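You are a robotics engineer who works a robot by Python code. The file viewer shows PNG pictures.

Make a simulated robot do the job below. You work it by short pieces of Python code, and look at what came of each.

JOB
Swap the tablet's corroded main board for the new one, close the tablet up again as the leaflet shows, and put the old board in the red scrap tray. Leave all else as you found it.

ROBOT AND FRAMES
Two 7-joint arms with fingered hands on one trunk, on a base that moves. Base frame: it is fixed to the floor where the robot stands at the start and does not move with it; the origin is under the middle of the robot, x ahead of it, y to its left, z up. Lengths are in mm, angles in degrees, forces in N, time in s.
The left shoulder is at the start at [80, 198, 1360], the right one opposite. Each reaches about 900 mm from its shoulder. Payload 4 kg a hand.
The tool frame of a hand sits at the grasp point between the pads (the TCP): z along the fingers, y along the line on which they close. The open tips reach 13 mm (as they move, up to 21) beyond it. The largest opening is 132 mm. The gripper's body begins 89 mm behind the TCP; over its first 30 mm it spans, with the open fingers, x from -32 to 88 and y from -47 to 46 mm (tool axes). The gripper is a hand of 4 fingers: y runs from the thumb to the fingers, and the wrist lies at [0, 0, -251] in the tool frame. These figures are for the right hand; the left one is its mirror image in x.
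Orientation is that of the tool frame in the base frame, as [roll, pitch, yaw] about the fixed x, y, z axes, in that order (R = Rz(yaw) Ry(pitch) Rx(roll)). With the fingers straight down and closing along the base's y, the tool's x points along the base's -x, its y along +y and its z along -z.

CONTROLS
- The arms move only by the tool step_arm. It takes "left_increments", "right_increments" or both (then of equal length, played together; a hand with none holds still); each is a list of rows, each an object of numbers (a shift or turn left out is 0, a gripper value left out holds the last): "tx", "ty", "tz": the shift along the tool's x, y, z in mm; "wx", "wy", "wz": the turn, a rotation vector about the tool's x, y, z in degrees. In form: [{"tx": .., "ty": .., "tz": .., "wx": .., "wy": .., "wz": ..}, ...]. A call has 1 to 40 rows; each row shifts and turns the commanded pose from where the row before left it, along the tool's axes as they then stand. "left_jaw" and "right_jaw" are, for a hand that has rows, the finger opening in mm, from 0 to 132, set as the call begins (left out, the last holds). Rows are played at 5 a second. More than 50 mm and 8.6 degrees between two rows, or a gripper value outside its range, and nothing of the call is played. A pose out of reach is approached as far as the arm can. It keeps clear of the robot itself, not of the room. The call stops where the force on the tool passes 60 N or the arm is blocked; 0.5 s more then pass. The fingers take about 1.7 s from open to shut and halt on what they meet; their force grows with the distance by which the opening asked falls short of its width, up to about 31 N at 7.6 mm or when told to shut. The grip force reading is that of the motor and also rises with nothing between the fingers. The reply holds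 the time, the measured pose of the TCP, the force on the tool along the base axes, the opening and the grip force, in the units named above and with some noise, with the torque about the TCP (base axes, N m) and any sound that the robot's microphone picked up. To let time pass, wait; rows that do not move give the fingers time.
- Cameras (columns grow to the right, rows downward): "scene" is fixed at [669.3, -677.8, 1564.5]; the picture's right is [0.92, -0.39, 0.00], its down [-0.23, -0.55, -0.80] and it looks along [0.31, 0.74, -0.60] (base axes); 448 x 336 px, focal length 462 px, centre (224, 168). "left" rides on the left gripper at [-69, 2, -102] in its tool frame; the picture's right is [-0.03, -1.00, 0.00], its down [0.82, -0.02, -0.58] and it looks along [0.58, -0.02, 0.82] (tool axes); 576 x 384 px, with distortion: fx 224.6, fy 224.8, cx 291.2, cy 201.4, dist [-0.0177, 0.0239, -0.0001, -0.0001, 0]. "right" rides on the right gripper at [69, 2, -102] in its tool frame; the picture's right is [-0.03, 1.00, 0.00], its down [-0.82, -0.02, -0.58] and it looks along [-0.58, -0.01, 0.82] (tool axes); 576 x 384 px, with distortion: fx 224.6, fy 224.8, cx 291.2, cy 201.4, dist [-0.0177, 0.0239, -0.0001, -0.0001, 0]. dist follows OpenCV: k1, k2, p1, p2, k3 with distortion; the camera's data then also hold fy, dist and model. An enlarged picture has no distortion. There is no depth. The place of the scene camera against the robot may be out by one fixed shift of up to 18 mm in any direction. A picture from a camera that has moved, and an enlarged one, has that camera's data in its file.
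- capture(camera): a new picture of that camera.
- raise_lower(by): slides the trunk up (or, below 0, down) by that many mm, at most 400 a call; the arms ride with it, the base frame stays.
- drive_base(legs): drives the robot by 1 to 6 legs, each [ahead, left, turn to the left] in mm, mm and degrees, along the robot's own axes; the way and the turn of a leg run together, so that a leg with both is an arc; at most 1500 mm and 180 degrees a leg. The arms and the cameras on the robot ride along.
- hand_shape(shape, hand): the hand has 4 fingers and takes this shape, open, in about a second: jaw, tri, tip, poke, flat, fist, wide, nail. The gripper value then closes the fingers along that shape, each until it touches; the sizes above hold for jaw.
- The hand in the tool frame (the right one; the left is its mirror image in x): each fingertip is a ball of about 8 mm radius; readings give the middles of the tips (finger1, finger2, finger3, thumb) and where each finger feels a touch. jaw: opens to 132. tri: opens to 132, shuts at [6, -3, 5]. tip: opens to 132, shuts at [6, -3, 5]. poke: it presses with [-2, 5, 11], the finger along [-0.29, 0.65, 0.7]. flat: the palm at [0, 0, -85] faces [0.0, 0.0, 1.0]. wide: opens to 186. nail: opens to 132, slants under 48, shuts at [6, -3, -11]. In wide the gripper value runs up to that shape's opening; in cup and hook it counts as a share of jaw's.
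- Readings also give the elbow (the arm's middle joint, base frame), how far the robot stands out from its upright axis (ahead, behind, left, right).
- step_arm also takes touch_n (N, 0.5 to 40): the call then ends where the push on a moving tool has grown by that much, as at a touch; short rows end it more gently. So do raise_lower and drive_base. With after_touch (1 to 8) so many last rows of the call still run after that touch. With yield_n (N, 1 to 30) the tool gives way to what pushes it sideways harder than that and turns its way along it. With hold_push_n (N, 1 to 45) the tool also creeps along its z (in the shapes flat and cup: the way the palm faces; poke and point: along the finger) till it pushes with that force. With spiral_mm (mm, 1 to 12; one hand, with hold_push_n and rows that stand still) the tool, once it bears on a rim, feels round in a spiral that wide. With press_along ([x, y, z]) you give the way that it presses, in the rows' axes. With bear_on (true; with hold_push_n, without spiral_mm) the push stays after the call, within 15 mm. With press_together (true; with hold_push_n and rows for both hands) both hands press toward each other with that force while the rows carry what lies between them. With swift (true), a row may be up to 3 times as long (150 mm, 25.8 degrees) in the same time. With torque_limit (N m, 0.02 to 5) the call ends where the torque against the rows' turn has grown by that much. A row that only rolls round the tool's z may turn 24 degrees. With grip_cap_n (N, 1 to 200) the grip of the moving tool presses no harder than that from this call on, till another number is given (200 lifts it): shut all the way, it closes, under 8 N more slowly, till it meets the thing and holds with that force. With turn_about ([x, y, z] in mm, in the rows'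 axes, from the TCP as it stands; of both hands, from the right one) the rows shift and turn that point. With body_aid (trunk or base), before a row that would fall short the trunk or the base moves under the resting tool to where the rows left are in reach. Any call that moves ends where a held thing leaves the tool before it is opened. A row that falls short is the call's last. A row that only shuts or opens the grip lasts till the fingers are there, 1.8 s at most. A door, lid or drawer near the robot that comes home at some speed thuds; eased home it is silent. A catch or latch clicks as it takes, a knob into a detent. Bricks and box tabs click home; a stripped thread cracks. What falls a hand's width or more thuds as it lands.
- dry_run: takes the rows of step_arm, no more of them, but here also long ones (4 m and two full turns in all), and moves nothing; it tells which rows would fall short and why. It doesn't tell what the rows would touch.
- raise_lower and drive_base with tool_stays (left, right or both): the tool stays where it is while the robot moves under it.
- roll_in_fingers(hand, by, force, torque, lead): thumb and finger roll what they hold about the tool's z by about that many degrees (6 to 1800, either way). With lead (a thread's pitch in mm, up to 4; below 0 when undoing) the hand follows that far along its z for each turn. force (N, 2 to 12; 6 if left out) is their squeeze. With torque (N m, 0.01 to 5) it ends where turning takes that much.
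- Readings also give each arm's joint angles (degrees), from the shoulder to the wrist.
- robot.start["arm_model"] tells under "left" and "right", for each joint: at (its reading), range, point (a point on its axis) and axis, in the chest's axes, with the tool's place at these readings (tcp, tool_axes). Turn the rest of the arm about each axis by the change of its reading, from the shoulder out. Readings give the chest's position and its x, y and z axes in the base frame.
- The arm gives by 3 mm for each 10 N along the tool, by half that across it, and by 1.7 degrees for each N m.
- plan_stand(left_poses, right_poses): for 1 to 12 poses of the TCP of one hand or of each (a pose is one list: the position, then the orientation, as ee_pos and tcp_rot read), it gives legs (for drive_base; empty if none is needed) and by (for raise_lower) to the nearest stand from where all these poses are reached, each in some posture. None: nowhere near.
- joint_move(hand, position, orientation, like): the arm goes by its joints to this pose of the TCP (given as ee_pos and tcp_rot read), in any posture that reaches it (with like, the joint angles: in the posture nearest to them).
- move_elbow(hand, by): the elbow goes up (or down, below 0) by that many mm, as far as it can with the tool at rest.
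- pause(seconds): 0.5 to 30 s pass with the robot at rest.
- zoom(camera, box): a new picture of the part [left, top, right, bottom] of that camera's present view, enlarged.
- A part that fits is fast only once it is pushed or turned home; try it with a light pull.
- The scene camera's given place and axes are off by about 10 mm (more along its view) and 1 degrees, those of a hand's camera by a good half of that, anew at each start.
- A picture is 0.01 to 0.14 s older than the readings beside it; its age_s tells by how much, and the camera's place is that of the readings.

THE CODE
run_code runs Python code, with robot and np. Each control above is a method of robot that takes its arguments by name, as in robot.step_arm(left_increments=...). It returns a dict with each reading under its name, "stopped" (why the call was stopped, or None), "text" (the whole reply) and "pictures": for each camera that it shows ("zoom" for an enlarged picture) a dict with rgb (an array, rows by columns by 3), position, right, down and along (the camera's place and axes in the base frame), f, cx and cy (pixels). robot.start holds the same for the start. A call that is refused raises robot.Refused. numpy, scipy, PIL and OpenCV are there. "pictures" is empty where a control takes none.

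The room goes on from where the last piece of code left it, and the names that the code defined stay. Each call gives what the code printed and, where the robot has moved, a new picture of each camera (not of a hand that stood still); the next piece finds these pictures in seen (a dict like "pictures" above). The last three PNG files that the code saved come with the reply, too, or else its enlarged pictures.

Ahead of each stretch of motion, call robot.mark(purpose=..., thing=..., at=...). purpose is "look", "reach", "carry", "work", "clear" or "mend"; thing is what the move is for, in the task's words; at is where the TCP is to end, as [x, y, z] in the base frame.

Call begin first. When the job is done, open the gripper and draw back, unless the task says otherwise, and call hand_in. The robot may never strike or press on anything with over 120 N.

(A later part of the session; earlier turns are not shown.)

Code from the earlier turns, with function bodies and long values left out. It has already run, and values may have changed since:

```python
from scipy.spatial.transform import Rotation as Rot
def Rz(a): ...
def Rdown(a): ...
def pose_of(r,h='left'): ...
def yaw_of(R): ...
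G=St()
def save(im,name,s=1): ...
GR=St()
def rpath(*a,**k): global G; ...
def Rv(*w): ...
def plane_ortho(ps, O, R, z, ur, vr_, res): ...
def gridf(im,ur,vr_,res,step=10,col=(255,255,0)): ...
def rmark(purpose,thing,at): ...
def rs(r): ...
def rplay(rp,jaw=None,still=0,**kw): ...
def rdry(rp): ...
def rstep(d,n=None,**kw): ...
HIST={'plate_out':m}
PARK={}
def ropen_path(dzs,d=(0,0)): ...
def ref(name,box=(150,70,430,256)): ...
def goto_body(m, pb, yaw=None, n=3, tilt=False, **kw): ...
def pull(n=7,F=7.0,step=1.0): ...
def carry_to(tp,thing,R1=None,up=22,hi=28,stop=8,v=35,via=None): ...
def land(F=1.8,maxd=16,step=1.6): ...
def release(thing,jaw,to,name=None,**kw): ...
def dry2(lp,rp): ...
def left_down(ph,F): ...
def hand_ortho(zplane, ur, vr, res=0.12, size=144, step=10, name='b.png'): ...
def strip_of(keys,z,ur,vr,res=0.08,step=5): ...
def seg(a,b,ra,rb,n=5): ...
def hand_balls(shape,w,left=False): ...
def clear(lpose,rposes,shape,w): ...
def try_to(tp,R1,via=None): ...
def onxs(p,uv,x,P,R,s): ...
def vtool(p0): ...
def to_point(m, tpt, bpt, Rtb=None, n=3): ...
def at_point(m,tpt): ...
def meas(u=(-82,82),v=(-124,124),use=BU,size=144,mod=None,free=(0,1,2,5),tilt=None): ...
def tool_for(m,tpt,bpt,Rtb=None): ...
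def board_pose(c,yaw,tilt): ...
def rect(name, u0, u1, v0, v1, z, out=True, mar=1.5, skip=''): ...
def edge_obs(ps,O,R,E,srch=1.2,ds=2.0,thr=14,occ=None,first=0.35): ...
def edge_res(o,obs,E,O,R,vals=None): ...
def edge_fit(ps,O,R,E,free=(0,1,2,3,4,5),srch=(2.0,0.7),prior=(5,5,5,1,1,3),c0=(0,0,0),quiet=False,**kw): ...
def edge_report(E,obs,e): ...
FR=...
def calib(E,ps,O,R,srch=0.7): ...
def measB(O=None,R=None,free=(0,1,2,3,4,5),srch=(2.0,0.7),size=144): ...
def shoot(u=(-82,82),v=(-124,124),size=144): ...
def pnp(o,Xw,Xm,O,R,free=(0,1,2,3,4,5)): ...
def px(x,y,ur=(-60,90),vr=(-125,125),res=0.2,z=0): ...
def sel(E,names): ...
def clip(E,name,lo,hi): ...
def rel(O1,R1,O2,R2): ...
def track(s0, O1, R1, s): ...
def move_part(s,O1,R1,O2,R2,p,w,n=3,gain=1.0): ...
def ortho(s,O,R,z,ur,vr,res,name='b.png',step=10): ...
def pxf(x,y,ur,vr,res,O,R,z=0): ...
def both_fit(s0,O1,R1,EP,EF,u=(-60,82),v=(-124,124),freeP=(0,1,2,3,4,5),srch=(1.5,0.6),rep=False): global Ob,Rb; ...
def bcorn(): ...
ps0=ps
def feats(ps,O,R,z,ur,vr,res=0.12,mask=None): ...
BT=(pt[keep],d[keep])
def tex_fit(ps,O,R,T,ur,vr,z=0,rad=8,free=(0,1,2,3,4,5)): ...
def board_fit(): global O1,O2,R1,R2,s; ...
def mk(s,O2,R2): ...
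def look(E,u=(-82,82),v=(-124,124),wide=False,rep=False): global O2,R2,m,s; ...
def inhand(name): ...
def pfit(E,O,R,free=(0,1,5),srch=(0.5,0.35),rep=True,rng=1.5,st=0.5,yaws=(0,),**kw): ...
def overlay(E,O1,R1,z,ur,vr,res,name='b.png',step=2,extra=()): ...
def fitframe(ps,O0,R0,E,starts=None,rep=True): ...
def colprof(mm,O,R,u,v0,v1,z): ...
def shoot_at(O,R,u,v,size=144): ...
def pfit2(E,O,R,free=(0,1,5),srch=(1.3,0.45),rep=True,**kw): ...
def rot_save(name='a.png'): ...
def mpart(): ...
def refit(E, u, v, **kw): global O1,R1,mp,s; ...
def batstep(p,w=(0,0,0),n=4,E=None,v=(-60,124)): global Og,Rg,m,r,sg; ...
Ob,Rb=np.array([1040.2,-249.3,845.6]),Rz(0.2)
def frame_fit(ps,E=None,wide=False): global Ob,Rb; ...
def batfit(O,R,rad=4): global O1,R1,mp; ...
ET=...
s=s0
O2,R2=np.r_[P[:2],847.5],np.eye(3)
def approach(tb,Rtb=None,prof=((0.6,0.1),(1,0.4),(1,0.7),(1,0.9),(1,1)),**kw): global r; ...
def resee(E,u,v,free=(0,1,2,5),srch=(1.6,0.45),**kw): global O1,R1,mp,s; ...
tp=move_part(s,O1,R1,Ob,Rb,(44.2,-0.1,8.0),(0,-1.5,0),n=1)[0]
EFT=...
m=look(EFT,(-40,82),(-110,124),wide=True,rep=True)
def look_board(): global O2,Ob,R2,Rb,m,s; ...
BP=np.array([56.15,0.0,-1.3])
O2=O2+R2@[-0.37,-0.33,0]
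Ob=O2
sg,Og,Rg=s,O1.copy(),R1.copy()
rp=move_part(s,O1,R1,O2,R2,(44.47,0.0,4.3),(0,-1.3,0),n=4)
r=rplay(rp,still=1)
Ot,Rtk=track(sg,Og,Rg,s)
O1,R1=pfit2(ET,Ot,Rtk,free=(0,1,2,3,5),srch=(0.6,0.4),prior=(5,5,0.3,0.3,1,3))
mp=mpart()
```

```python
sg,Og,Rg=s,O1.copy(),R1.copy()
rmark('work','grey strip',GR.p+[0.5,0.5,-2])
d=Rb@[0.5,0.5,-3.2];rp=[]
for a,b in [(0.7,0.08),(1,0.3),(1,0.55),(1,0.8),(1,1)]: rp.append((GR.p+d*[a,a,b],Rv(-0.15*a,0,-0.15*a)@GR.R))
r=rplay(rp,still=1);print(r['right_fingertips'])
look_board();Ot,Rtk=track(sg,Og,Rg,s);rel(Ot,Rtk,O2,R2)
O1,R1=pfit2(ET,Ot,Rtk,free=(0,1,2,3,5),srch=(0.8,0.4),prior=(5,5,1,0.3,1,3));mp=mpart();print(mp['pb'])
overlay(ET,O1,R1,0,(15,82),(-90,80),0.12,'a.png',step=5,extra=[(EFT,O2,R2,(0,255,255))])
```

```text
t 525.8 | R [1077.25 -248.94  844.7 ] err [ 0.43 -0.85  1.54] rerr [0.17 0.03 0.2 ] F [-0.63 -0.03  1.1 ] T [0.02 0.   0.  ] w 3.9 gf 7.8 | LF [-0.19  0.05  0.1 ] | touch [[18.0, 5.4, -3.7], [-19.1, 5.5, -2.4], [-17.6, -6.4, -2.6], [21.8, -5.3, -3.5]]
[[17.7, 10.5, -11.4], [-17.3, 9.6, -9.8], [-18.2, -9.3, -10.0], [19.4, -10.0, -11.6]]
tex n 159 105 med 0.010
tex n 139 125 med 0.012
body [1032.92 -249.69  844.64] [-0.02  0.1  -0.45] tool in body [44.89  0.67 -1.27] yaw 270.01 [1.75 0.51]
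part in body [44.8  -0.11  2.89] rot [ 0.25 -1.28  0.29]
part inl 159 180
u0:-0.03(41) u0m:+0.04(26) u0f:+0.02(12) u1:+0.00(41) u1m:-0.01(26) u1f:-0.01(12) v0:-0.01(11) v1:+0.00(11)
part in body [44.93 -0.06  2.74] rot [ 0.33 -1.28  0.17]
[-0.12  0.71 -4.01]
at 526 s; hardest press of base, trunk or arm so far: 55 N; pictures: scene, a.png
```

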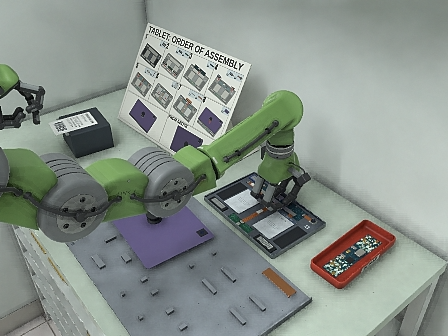

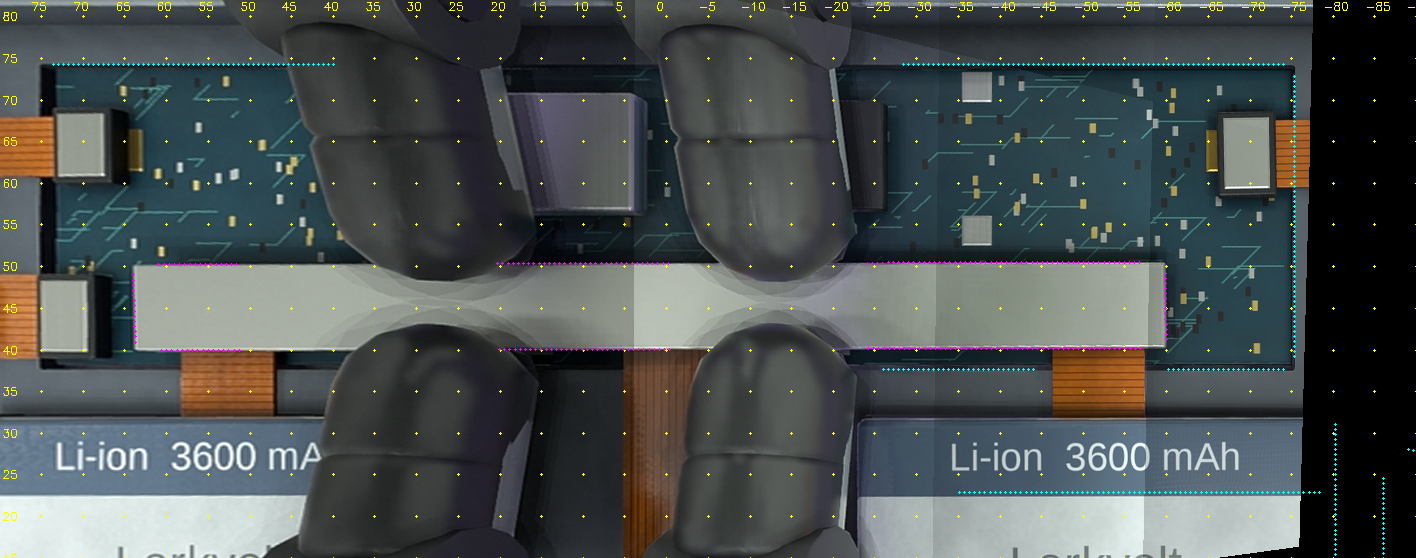

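```python
r=rplay([(GR.p+[-0.35,0,-0.9*i],GR.R) for i in range(1,5)],touch_n=7);print(r['right_fingertips'])
look_board()
O1,R1=pfit2(ET,O2+R2@[44.7,0,2.8],R2,free=(0,1,2,3,5),srch=(0.8,0.4),prior=(5,5,1,0.3,1,3));mp=mpart();print(mp['pb'])
```

```text
t 526.8 | R [1076.87 -248.83  844.3 ] err [ 0.4  -0.75  4.74] rerr [ 0.07 -0.16  0.29] F [-1.69 -0.47  7.  ] T [ 0.03 -0.01 -0.02] w 4.1 gf 7.8 | LF [-0.55 -0.47  0.4 ] | touch [[17.4, 5.1, -4.2], [-17.6, 4.3, -2.8], [-19.2, -6.9, -3.5], [18.6, -5.5, -4.9]]
   ! heard: snap
[[17.7, 10.5, -11.4], [-17.8, 9.5, -10.9], [-18.7, -10.9, -10.2], [19.4, -10.0, -11.6]]
tex n 177 122 med 0.010
tex n 159 141 med 0.011
body [1034.38 -249.25  845.29] [-0.01  0.01 -0.5 ] tool in body [44.42  0.7  -1.62] yaw 270.01 [1.98 0.45]
part inl 148 180
u0:-0.09(41) u0m:+0.02(26) u0f:-0.00(12) u1:+0.00(41) u1m:-0.01(26) u1f:+0.01(12) v0:-0.00(11) v1:+0.01(11)
part in body [44.52 -0.02  2.32] rot [0.51 0.   0.21]
[-0.1   0.68 -3.95]
at 527 s; hardest press of base, trunk or arm so far: 55 N; pictures: scene, 2622_zoom.png, 2623_zoom.png, 2624_zoom.png
```

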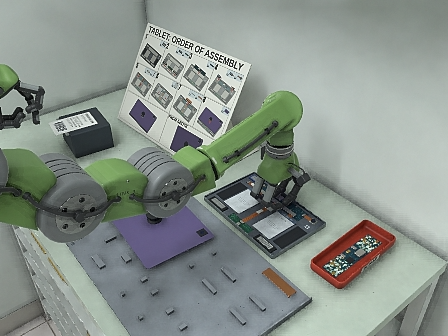

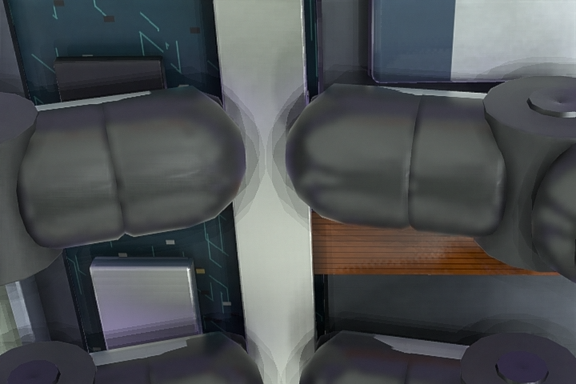

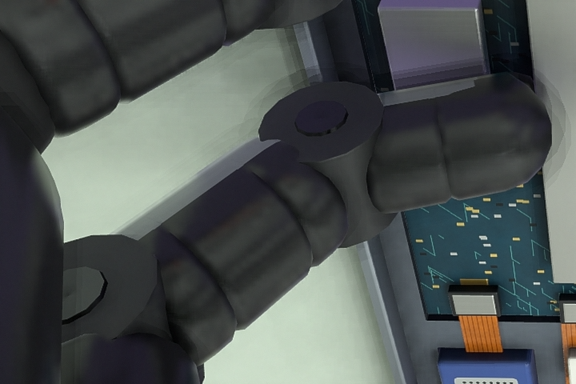

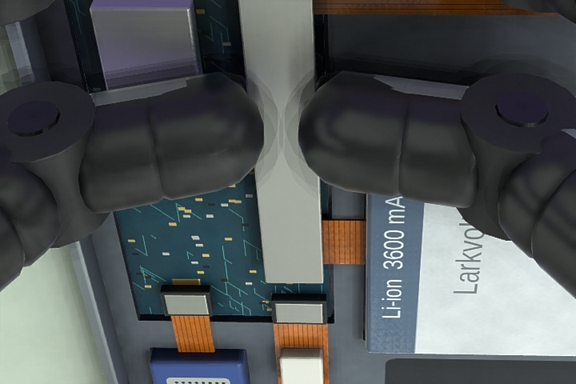

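```python
print(PARK['plate'][0],yaw_of(PARK['plate'][1]),PARK['plate'][1][:2,2]*57.3,type(HIST['plate_out']),HIST['plate_out'].keys())
p0=GR.p.copy();rmark('clear','grey strip',p0+[0,0,16])
r=rplay([(p0+[0,0,h],GR.R) for h in (2,4,5.2,6.5,9,13)],jaw=7)
tp=PARK['plate'][0].copy();Rl=Rv(0.6,-2.5,0)@Rz(yaw_of(PARK['plate'][1])-180)@Rdown(180)
rmark('reach','copper plate',tp)
mid=np.r_[tp[:2]+[25,28],895]
rp=rpath([GR.p+[-14,-16,30],mid],R1=Rl,v=30,rnd=20,rot=(0.1,1.0));print(len(rp));rdry(rp);r=rplay(rp)
r=robot.hand_shape(shape='jaw',hand='right');G.last=r
rp=[(GR.p+(tp+[0,0,12]-GR.p)*np.array([a,a,b]),GR.R) for a,b in [(0.15,0.03),(0.45,0.15),(0.75,0.35),(0.93,0.6),(1,0.85),(1,1)]]
r=rplay(rp,jaw=68,still=1);print(r['right_fingertips'])
ps,P,Rt=hand_ortho(848,(-45,10),(-60,60),res=0.1,step=5)
save(np.hstack([HIST['plate_out']['z']['rgb'],HIST['plate_park']['z']['rgb']]),'a.png')
save(robot.capture(camera='right')['pictures']['right'],'c.png',2)
```

```text
[ 933.2  -423.38  861.4 ] 180.15 [0. 0.] <class 'dict'> dict_keys(['ps', 'O', 'R', 'pb', 'Rb', 'P', 'Rt', 'full'])
t 528.3 | R [1076.37 -248.38  852.3 ] err [-0.1  -0.3  -0.26] rerr [ 0.17 -0.07  0.3 ] F [-0.02  1.04  0.3 ] T [ 0.   -0.02  0.01] w 6.8 gf 0.1 | LF [-0.6   0.06 -0.4 ] | touch None
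17
17 every row is in reach
t 532.0 | R [ 956.92 -397.69  894.7 ] err [-1.27 -2.31 -0.3 ] rerr [-0.09  0.    0.26] F [ 0.19 -0.05 -0.5 ] T [ 0.04 -0.01  0.  ] w 6.9 gf 0.1 | LF [ 0.37 -0.52  1.1 ] | touch None
t 534.8 | R [ 932.91 -425.17  872.  ] err [-0.29 -1.79 -1.4 ] rerr [-0.09  0.    0.36] F [-0.08 -0.29 -0.3 ] T [-0.01  0.01 -0.01] w 67.9 gf 0.1 | LF [ 0.42 -0.74  0.2 ] | touch None
[[18.1, 40.7, 5.0], [-17.8, 41.2, 5.4], [-17.6, -41.2, 5.1], [19.0, -42.9, 4.6]]
tool [ 934.7  -426.23  874.16] yaw 180.39
Traceback (most recent call last):
  File "code289", line 12, in <module>
    save(np.hstack([HIST['plate_out']['z']['rgb'],HIST['plate_park']['z']['rgb']]),'a.png')
                    ~~~~~~~~~~~~~~~~~^^^^^
KeyError: 'z'
at 535 s; hardest press of base, trunk or arm so far: 55 N; pictures: scene, right, b.png
```

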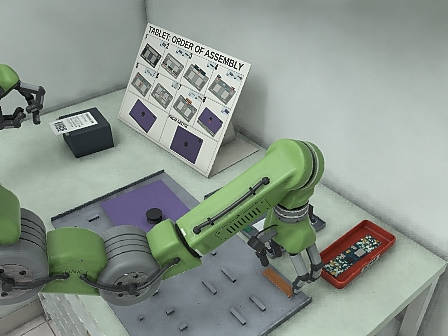

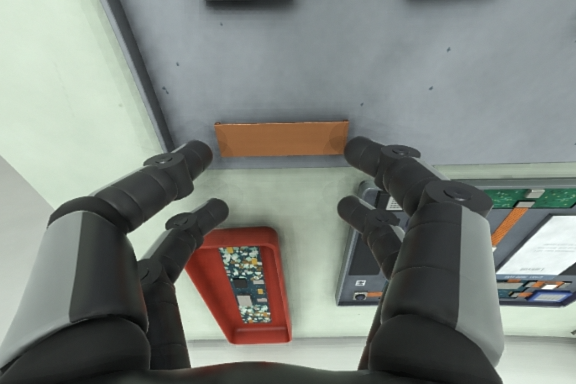

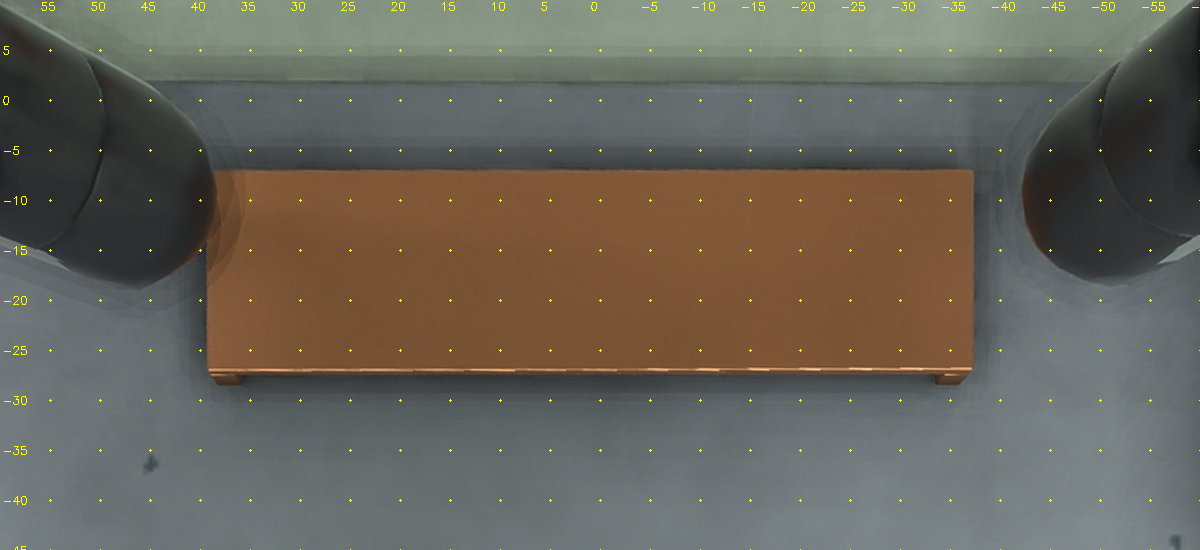

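```python
EP=[('u1',0,10,-26,26,0,1),('u0',0,-10,-33,33,-0.7,-1),('v0',1,-38,-9,-5,0,-1),('v1',1,38,-9,-5,0,1)]
s0=dict(ps=ps,P=P,Rt=Rt)
mm=HIST['plate_out'];print(mm['pb'],yaw_of(mm['Rb']),mm['Rb'][:2,2]*57.3)
ortho(mm,mm['O'],mm['R'],0,(35,85),(-60,60),0.1,'a.png',step=5)
s=s0;O2,R2=np.r_[P[:2],848],np.eye(3)
O1,R1=pfit2(EP,O2+[-17.3,1,1],Rz(0),free=(0,1,2,5),srch=(0.8,0.4));mp=mpart();print(mp['pb'],yaw_of(mp['Rb']),mp['Rb'][:2,2]*57.3)
overlay(EP,O1,R1,0,(-35,5),(-50,50),0.08,'b.png',step=5)
im,M=plane_ortho(ps0,Oh0:=np.array([715.21,-70.91,851.32]),Rz(-0.23),0.9,(-10,20),(-45,45),0.08);save(gridf(im,(-10,20),(-45,45),0.08,step=2),'c.png')
```

```text
[80.81 -0.05 22.01] 179.64798797100667 [ 0.62 -0.22]
part inl 149 155
u1:-0.00(66) u0:-0.00(83) v1:-0.00(6)
part in body [-16.52   1.58  -0.94] rot [0.   0.   0.08]
[16.52 -1.6  27.1 ] 180.30182650089438 [2.4  0.53]
at 535 s; hardest press of base, trunk or arm so far: 55 N; pictures: a.png, b.png, c.png
```

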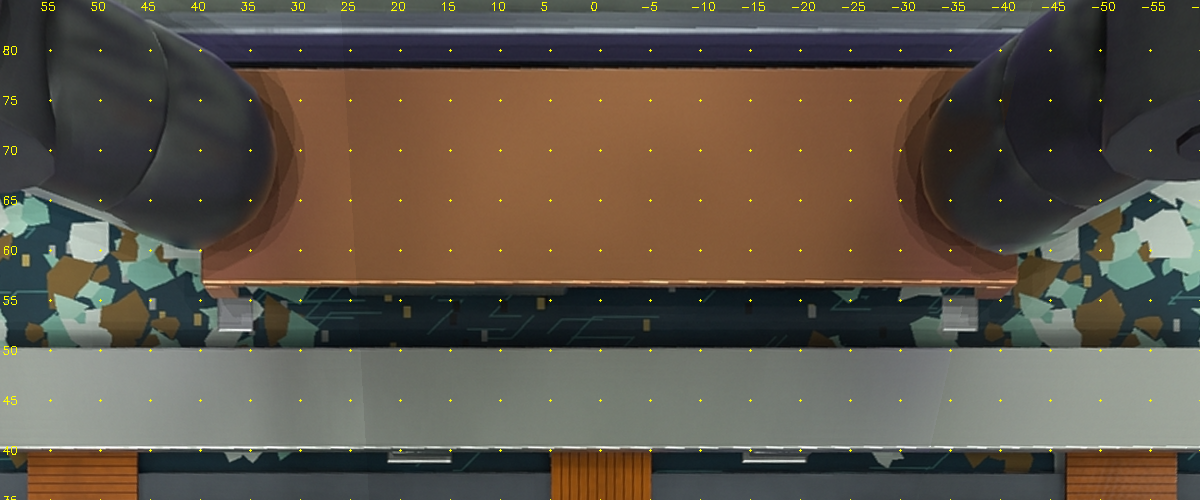

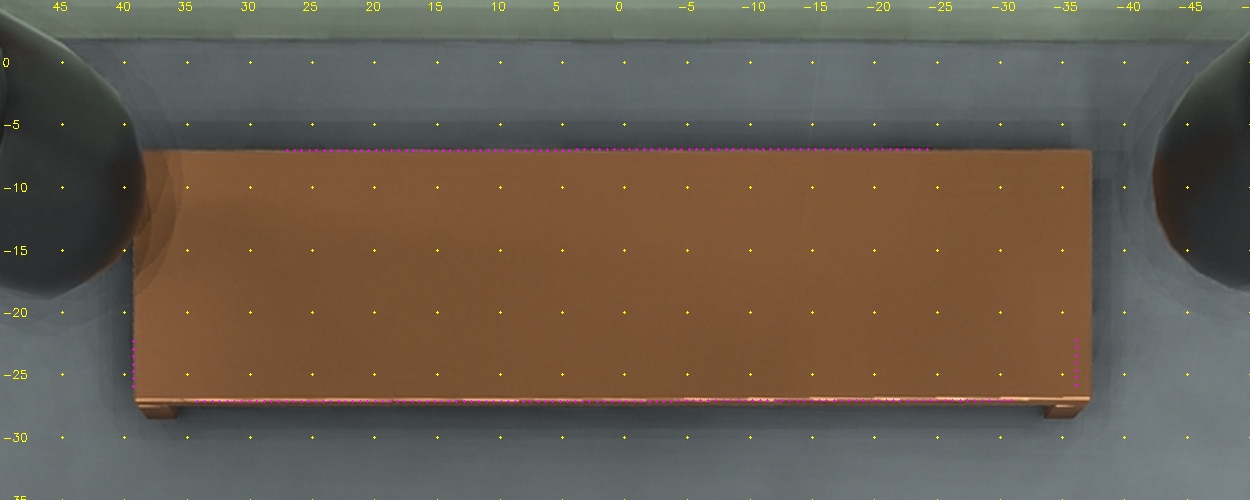

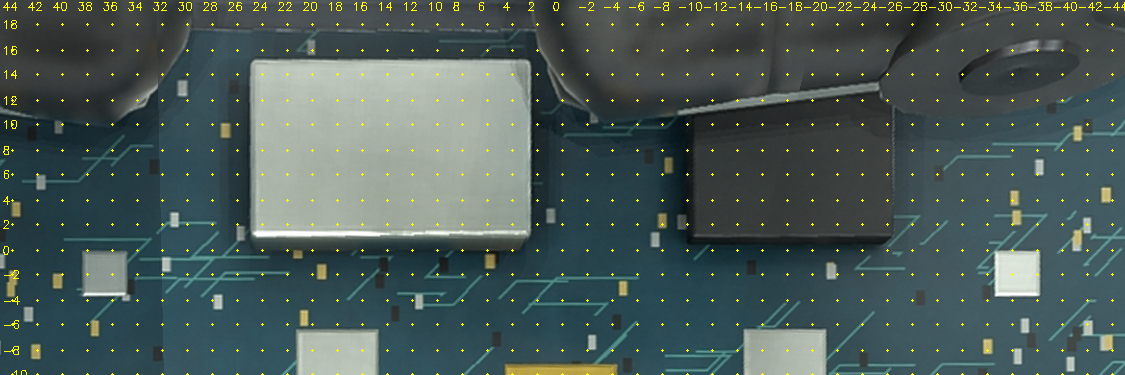

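```python
EP1=[('u1',0,10,-26,26,0,1),('v0',1,-38,-9,-4,0,-1),('v1',1,38,-9,-5,0,1)]
O1,R1=pfit2(EP1,O2+[-17.3,1,1],Rz(0.08),free=(0,1,2,5),srch=(0.6,0.4));mp=mpart();print(mp['pb'],yaw_of(mp['Rb']),mp['Rb'][:2,2]*57.3)
EP=EP1+calib([('u0b',0,-10,-31,31,-1.0,-1),('ft0',0,-10,-37,-35.8,-4.3,-1),('ft1',0,-10,35.8,37,-4.3,-1)],s['ps'],O1,R1,srch=0.7)
Rtb=Rv(0.6,-2.5,0)@Rdown(180);bp=np.array([18,0.9,13.0])
tb=np.array([0,0,0.3])-Rtb@bp;print(tb)
approach(tb,Rtb)
resee(EP,(-14,14),(-42,42),srch=(1.5,0.45));print('ball line',at_point(mp,bp))
overlay(EP,O1,R1,0,(-35,5),(-50,50),0.08,'b.png',step=5)
```

```text
part inl 75 79
u1:-0.00(66) v0:+0.00(7) v1:+0.00(6)
part in body [-17.55   1.04   1.1 ] rot [0.   0.   0.06]
[17.55 -1.06 25.06] 180.32971791115202 [2.4  0.53]
u0b -10.00->-9.58 sd 0.05; ft0 -10.00->-9.95 sd 0.01; ft1 -10.00->-9.90 sd 0.01; 
[17.42 -1.04 14.06]
[ -0.13   0.02 -11.  ]
t 536.1 | R [ 934.27 -425.86  862.1 ] err [ 1.21 -2.5  -0.3 ] rerr [-0.18  0.2   0.1 ] F [-0.97 -0.14  0.4 ] T [-0.   -0.04 -0.02] w 68.2 gf 0.0 | LF [-0.27 -0.24 -0.8 ] | touch None
[[18.2, 42.5, 4.9], [-17.2, 41.8, 5.5], [-18.7, -43.0, 5.2], [19.2, -41.7, 4.6]]
part inl 147 161
u1:-0.02(66) v0:-0.04(7) v1:+0.04(6) u0b:+0.01(78) ft0:-0.02(2) ft1:-0.22(2)
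part in body [-18.04   0.69   0.68] rot [0.   0.   0.15]
tool in part [17.99 -0.86 14.53] yaw 179.79 [2.36 0.47]
ball line [0.55 0.21 0.81]
at 536 s; hardest press of base, trunk or arm so far: 55 N; pictures: scene, right, b.png
```

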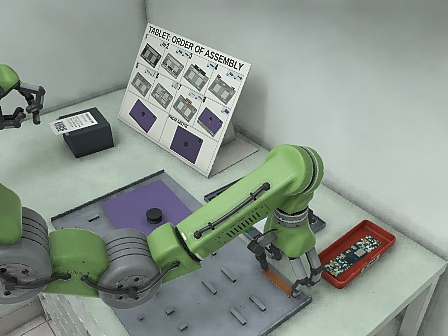

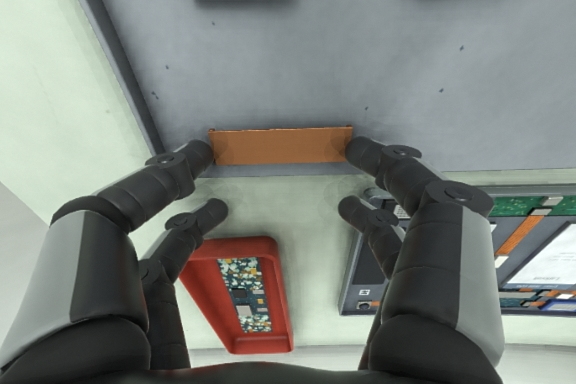

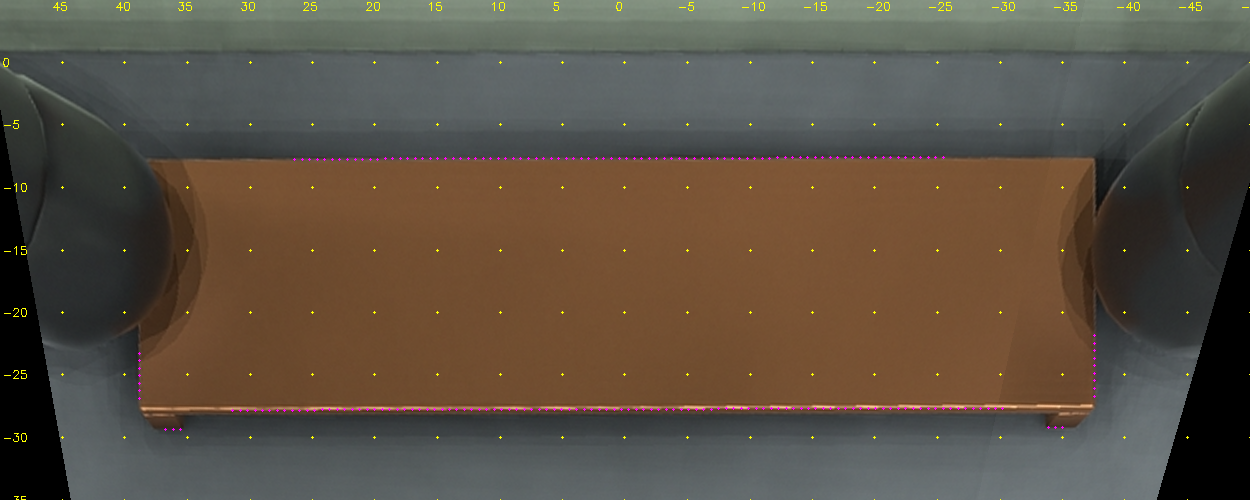

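```python
r=rplay([(GR.p+[-0.3,-0.1,-0.8*i],GR.R) for i in range(1,5)],touch_n=2.5);print(r['right_fingertips'])
resee(EP,(-14,14),(-42,42),srch=(1.5,0.45));q=at_point(mp,bp);print('ball line',q)
if q[2]<-0.4:
    r=rplay([],jaw=42,still=6,grip_cap_n=12);print(r['right_fingertips'])
    EP2=[('u1',0,10,-24,24,0,1),('v0',1,-38,-9.3,-7.5,0,-1),('v1',1,38,-9.3,-7.5,0,1)]+EP[3:]
    resee(EP2,(-14,14),(-42,42),srch=(1.5,0.45));print('ball line',at_point(mp,bp))
overlay(EP,O1,R1,0,(-35,5),(-50,50),0.08,'b.png',step=5)
```

```text
t 537.2 | R [ 933.48 -424.6   859.4 ] err [ 0.72 -1.14  0.2 ] rerr [-0.18  0.2   0.1 ] F [ 0.11 -0.34  1.6 ] T [-0.01 -0.02  0.01] w 68.6 gf 0.1 | LF [ 0.54  0.06 -0.2 ] | touch [[18.5, 38.4, 11.3], None, None, [19.3, -37.9, 10.8]]
[[18.2, 42.5, 4.9], [-17.2, 41.8, 5.5], [-18.7, -43.0, 5.2], [18.9, -42.7, 4.7]]
part inl 144 148
u1:+0.00(65) v0:-0.01(6) u0b:+0.00(75) ft0:-0.09(2)
part in body [-25.04   6.69  14.96] rot [0.   0.   0.21]
tool in part [23.21 -6.37 -3.4 ] yaw 179.74 [2.33 0.44]
ball line [  5.76  -5.29 -17.11]
t 538.9 | R [ 934.39 -425.06  861.  ] err [ 1.63 -1.6   1.8 ] rerr [-0.08  0.2   0.1 ] F [-0.24  0.54  2.86] T [ 0.08  0.08 -0.01] w 47.8 gf 12.2 | LF [-0.02  0.12  0.13] | touch [[15.9, 37.1, 12.7], None, None, [15.0, -37.4, 11.4]]
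[[18.3, 36.1, 4.4], [-18.1, 17.1, 0.5], [-18.1, -16.9, 0.8], [18.8, -35.4, 5.2]]
part inl 122 138
u1:+0.00(61) v0:-0.00(1) u0b:-0.00(76)
part in body [-25.65   5.78  15.2 ] rot [0.   0.   0.03]
tool in part [25.81 -5.26 -1.75] yaw 179.86 [2.32 0.52]
ball line [  8.36  -4.19 -15.46]
at 539 s; hardest press of base, trunk or arm so far: 55 N; pictures: scene, right, b.png
```

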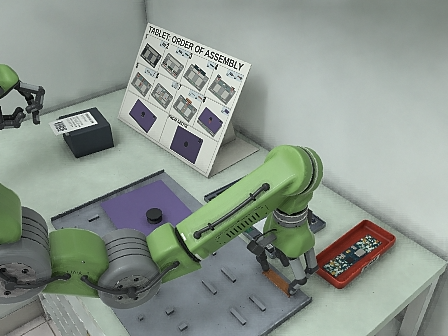

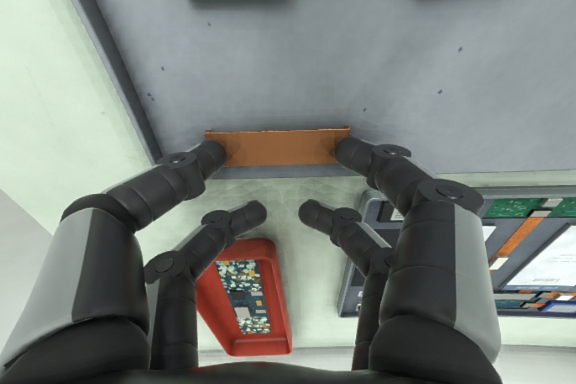

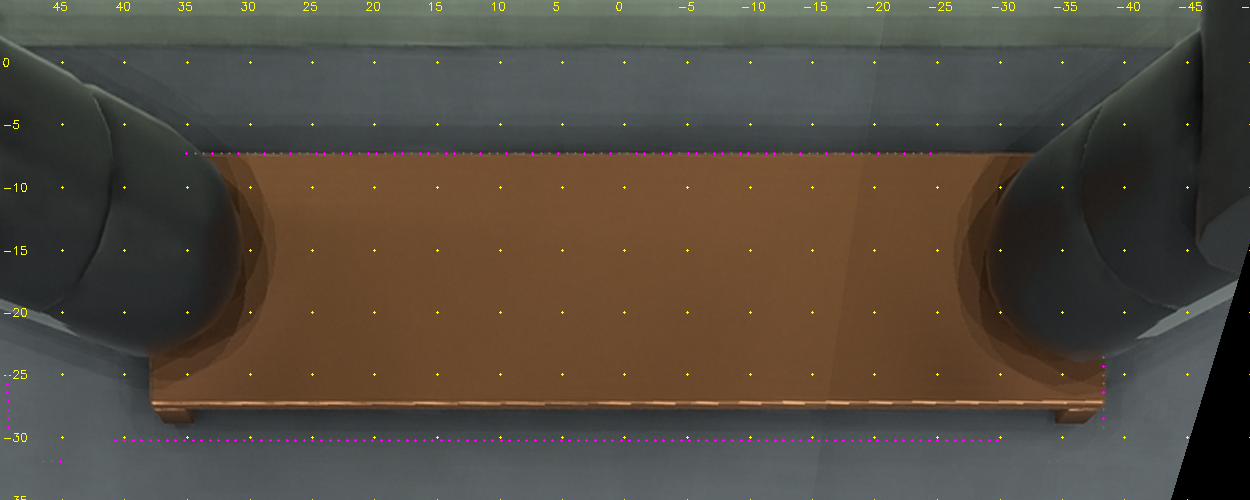

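```python
O1,R1=pfit2(EP2,O2+[-17.4,-0.1,0.2],Rz(0.05),free=(0,1,2,5),srch=(0.6,0.4),prior=(5,5,0.7,1,1,3));mp=mpart();print(mp['pb'],at_point(mp,bp))
overlay(EP2,O1,R1,0,(-35,5),(-50,50),0.08,'b.png',step=5)
sg,Og,Rg=s,O1.copy(),R1.copy()
tp=move_part(s,O1,R1,Ob,Rb,(62.5,0,9.0),(0,0,0),n=1)[0]
rp=rpath([GR.p+[0,0,24],tp[0]+[0,0,13],tp[0]],R1=tp[1],v=26,rnd=12,rot=(0.1,0.9));print(len(rp));rdry(rp)
```

```text
part inl 143 149
u1:+0.00(61) v0:+0.03(3) v1:+0.00(3) u0b:-0.00(78) ft0:-0.03(2) ft1:+0.00(2)
part in body [-17.63  -0.12   0.64] rot [0.   0.   0.05]
[17.79  0.65 12.81] [ 0.33  1.72 -0.9 ]
tool step [179.81 176.38   5.66] [ 0.    0.   -0.56]
15
15 every row is in reach
at 539 s; hardest press of base, trunk or arm so far: 55 N; pictures: scene, b.png
```

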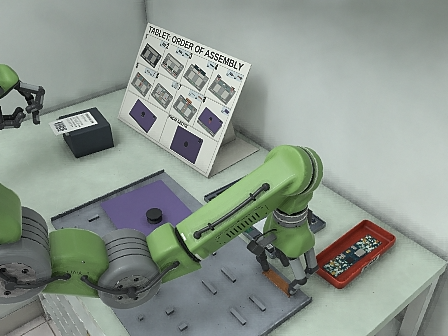

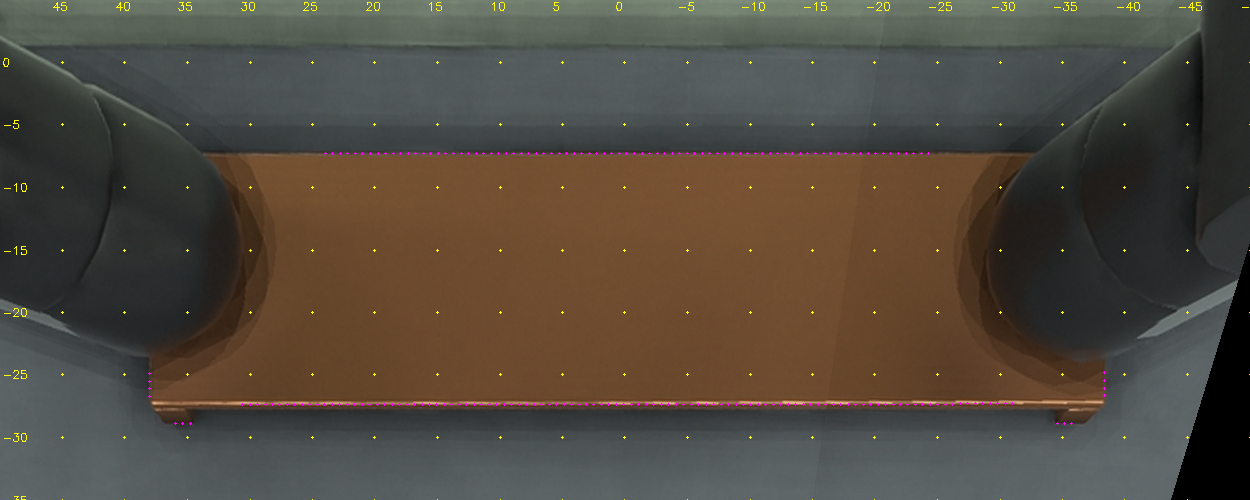

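```python
rmark('carry','copper plate',tp[0]-[0,0,5.7])
r=rplay(rp,still=1);print(r['right_fingertips'])
look_board()
Ot,Rtk=track(sg,Og,Rg,s);rel(Ot,Rtk,O2,R2)
overlay(EP2,Ot,Rtk,0,(15,85),(-90,90),0.13,'a.png',step=5,extra=[(sel(FR,['brd']),O2,R2,(0,255,255))])
```

```text
t 539.9 | R [ 934.1  -424.26  867.7 ] err [0. 0. 0.] rerr [0. 0. 0.] F [-0.4  -0.31  0.3 ] T [-0.01 -0.02 -0.01] w 42.4 gf 0.1 | LF [ 0.52 -0.35 -0.4 ] | touch None
   ! stopped in row 3 (right hand): the held thing left the tool; the commanded pose is now the measured one
[[17.8, 28.5, 4.9], [-17.7, 28.7, 4.6], [-18.0, -28.1, 5.4], [18.7, -29.1, 4.9]]
tex n 8 5 med 0.027
Traceback (most recent call last):
  File "code294", line 3, in <module>
    look_board()
    ~~~~~~~~~~^^
  File "code285", line 5, in look_board
    O,R=tex_fit(s['ps'],Ob+Rb@BP,Rb,BT,(-24,24),(-82,82),rad=6);O,R=tex_fit(s['ps'],O,R,BT,(-20,20),(-78,78),rad=1.5)
                                                                    ~~~~~~~^^^^^^^^^^^^^^^^^^^^^^^^^^^^^^^^^^^^^^^^^^
  File "code211", line 15, in tex_fit
    A=T[0][ok];Bp=pt[j[ok]];H,inl=cv2.findHomography(A[:,:2],Bp[:,:2],cv2.RANSAC,0.35);inl=inl.ravel()>0
                                  ~~~~~~~~~~~~~~~~~~^^^^^^^^^^^^^^^^^^^^^^^^^^^^^^^^^^
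cv2.error: OpenCV(4.12.0) /io/opencv/modules/calib3d/src/fundam.cpp:390: error: (-28:Unknown error code -28) The input arrays should have at least 4 corresponding point sets to calculate Homography in function 'findHomography'
at 540 s; hardest press of base, trunk or arm so far: 55 N; pictures: scene, right, 2655_zoom.png, 2656_zoom.png
```

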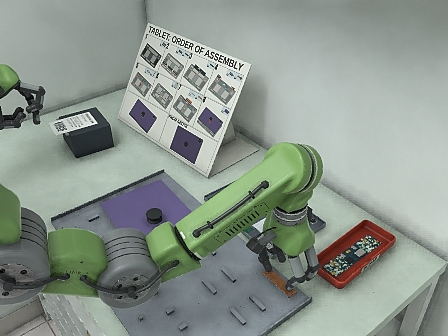

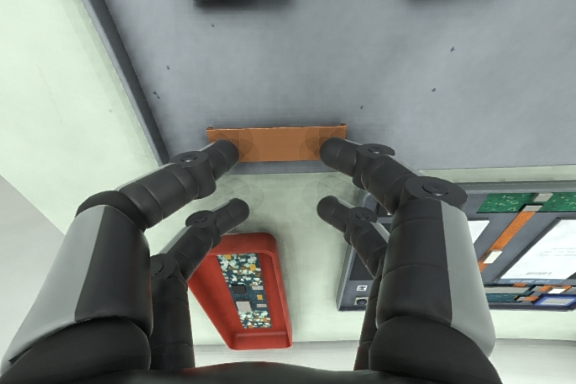

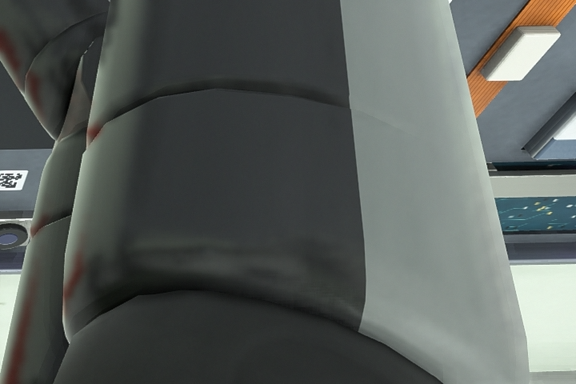

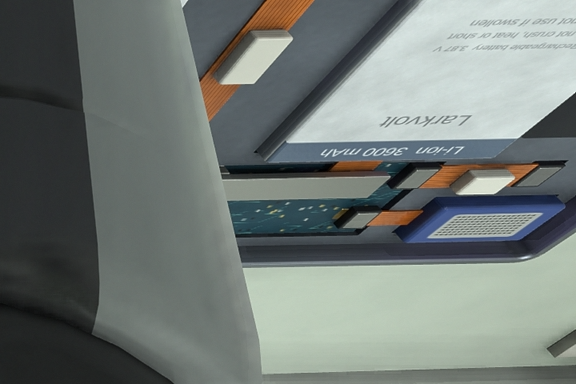

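```python
for r_ in G.log:
    if 176<r_['time_s']<197:
        P_,R_=pose_of(r_,'right');print(r_['time_s'],r_['right_shape'],P_,R_[:2,2]*57.3,r_['right_grip_width'],r_['right_fingertips'][0],r_['right_fingertips'][3],r_['right_grip_force'],r_.get('right_touch'),r_['right_ft_force'])
s=shoot_at(O1,R1,(-20,20),(-50,50));save(s['full'],'a.png',2)
ortho(s,O2,R2,0.6,(-35,5),(-50,50),0.08,'b.png',step=5)
```

```text
177.7 nail [1118.21 -241.2   863.1 ] [ 0.3 -0.1] 72.6 [17.5, 44.4, 5.2] [17.6, -43.9, 5.3] 0.0 None [-1.0, -1.1, -0.8]
178.2 nail [1115.77 -239.9   863.6 ] [ 0.3 -0.1] 72.6 [17.5, 44.4, 5.2] [17.6, -43.9, 5.3] 0.1 None [0.1, 0.8, -0.1]
180.0 nail [1115.58 -239.85  863.5 ] [ 0.3 -0.1] 52.9 [18.7, 33.7, -6.9] [17.8, -34.9, -5.3] 0.0 None [-0.3, -0.4, -0.9]
180.8 nail [1115.04 -241.05  873.9 ] [ 0.3 -0.1] 52.9 [18.7, 33.7, -6.9] [17.8, -34.9, -5.3] 0.0 None [0.1, -0.4, -0.5]
184.9 jaw [1113.99 -242.21  866.6 ] [ 0.3 -0.1] 69.7 [17.6, 42.7, 4.3] [19.4, -43.2, 5.3] 0.0 None [-0.2, -0.1, 1.3]
185.5 jaw [1116.06 -240.71  862.6 ] [ 0.3 -0. ] 69.7 [17.6, 42.7, 4.3] [19.4, -43.2, 5.3] 0.2 None [-0.1, 0.8, -0.4]
187.2 jaw [1116.3  -240.98  862.8 ] [0.4 0.2] 52.4 [18.5, 37.6, 4.8] [19.2, -35.3, 4.9] 5.5 [[18.0, 38.1, 13.4], None, None, [20.9, -37.5, 14.0]] [-0.4, 0.8, 0.3]
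188.1 jaw [1116.34 -241.2   862.8 ] [0.4 0.1] 45.7 [18.5, 37.6, 4.8] [18.0, -34.1, 4.7] 15.1 [[18.3, 38.4, 13.6], None, None, [19.4, -37.8, 13.7]] [-0.7, -0.6, 0.1]
189.9 jaw [1117.   -241.07  867.8 ] [ 0.5 -0.1] 45.8 [18.5, 37.6, 4.8] [18.0, -34.1, 4.7] 15.6 [[17.7, 38.4, 13.7], None, None, [19.9, -37.8, 13.1]] [0.6, 0.5, 0.0]
193.1 jaw [ 932.99 -423.74  861.1 ] [ 0.3 -0.1] 45.7 [18.5, 37.6, 4.8] [18.0, -34.1, 4.7] 15.2 [[17.9, 38.5, 14.4], None, None, [20.0, -38.6, 13.0]] [-1.1, 0.3, 0.5]
194.1 jaw [ 933.2  -423.38  861.4 ] [ 0.5 -0. ] 45.7 [18.5, 37.6, 4.8] [18.0, -34.1, 4.7] 15.0 [[17.8, 38.1, 14.8], None, None, [20.1, -38.1, 12.9]] [0.2, -0.5, -0.5]
at 540 s; hardest press of base, trunk or arm so far: 55 N; pictures: a.png, b.png
```

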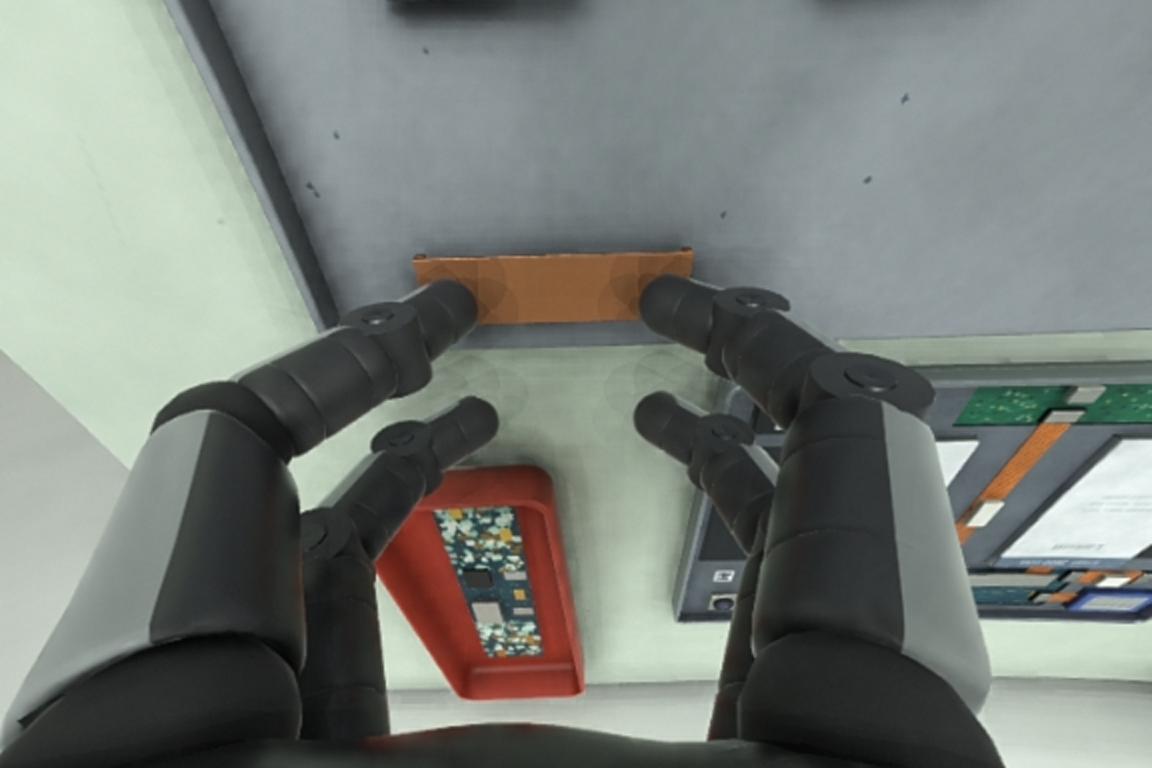

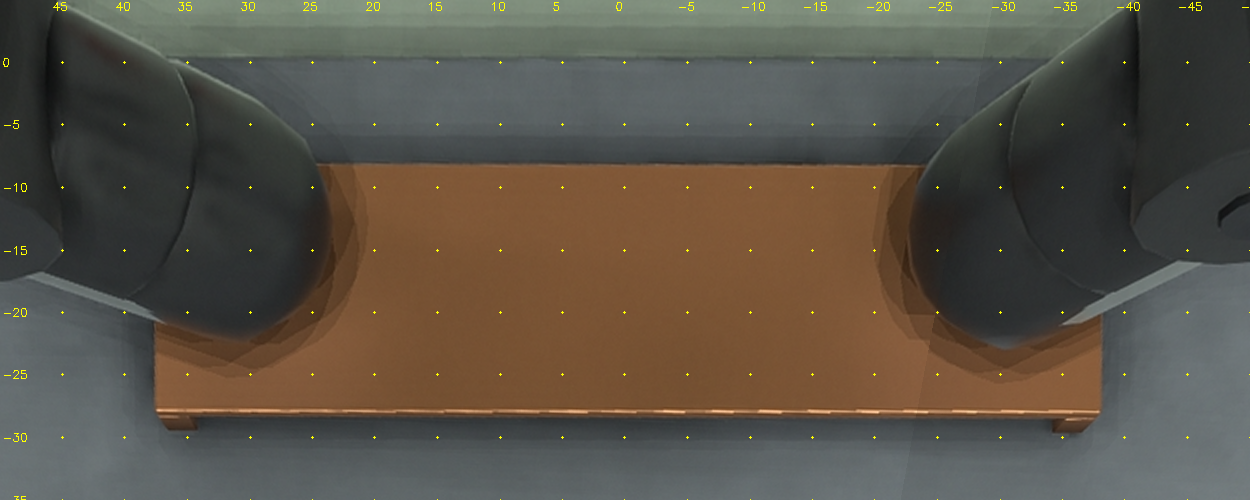

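```python
O1,R1=pfit2(EP2,O2+[-18.2,-0.3,0.0],Rz(-0.05),free=(0,1,2,5),srch=(0.6,0.4),prior=(5,5,0.7,1,1,3));mp=mpart();print(mp['pb'])
tp=to_point(mp,[0,0,0],(-0.4,0,20),Rdown(270),n=1)[0]
rmark('mend','copper plate',tp[0]-[0,0,6.5])
rp=rpath([GR.p+[-3,0,7],tp[0]+[2,0,6],tp[0]],R1=tp[1],v=20,rnd=4,rot=(0.05,0.9));print(len(rp));rdry(rp)
r=rplay(rp,jaw=11,still=1);print(r['right_fingertips'])
s=shoot_at(O1,R1,(-16,16),(-46,46))
EQ=[('u0',0,-10,-36,-24,0,-1),('u0m',0,-10,0,14,0,-1),('u1',0,10,-36,-24,0,1),('u1m',0,10,0,14,0,1),('v0',1,-38,-5,5,-0.9,-1),('v1',1,38,-2,2,0,1)]
O1,R1=pfit(EQ,O1,R1,free=(0,1,2,5),rng=2.0,prior=(5,5,1,1,1,3));mp=mpart();print(mp['pb'],yaw_of(mp['Rb']),mp['Rb'][:2,2]*57.3)
overlay(EQ,O1,R1,0,(-38,2),(-50,50),0.08,'b.png',step=5)
```

```text
part inl 140 149
u1:+0.00(61) v0:-0.02(3) v1:+0.02(3) u0b:+0.00(78) ft0:-0.04(2) ft1:+0.01(2)
part in body [-17.9   -0.29   0.14] rot [ 0.    0.   -0.09]
[17.18  1.36 18.72]
18
18 every row is in reach
t 545.1 | R [ 916.86 -425.39  868.4 ] err [ 0.35  0.19 -0.58] rerr [0.11 0.21 0.1 ] F [0.09 0.7  0.1 ] T [ 0.03 -0.03  0.  ] w 11.4 gf 0.0 | LF [-0.1   0.03 -0.3 ] | touch None
[[18.3, 12.7, 5.5], [-18.0, 14.2, 5.5], [-18.7, -14.8, 4.8], [17.9, -13.6, 5.3]]
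part inl [np.int64(86), np.int64(83), np.int64(80), np.int64(80), np.int64(79), np.int64(79), np.int64(79), np.int64(76)] of 87
u0:+0.01(16) u0m:-0.01(18) u1:-0.02(16) u1m:+0.01(18) v0:-0.00(13) v1:+0.01(6)
part in body [-17.77   0.65   0.36] rot [ 0.    0.   -0.18]
[ 0.22 -0.96 20.12] 270.06460320176745 [-0.03  0.07]
at 545 s; hardest press of base, trunk or arm so far: 55 N; pictures: scene, right, b.png
```

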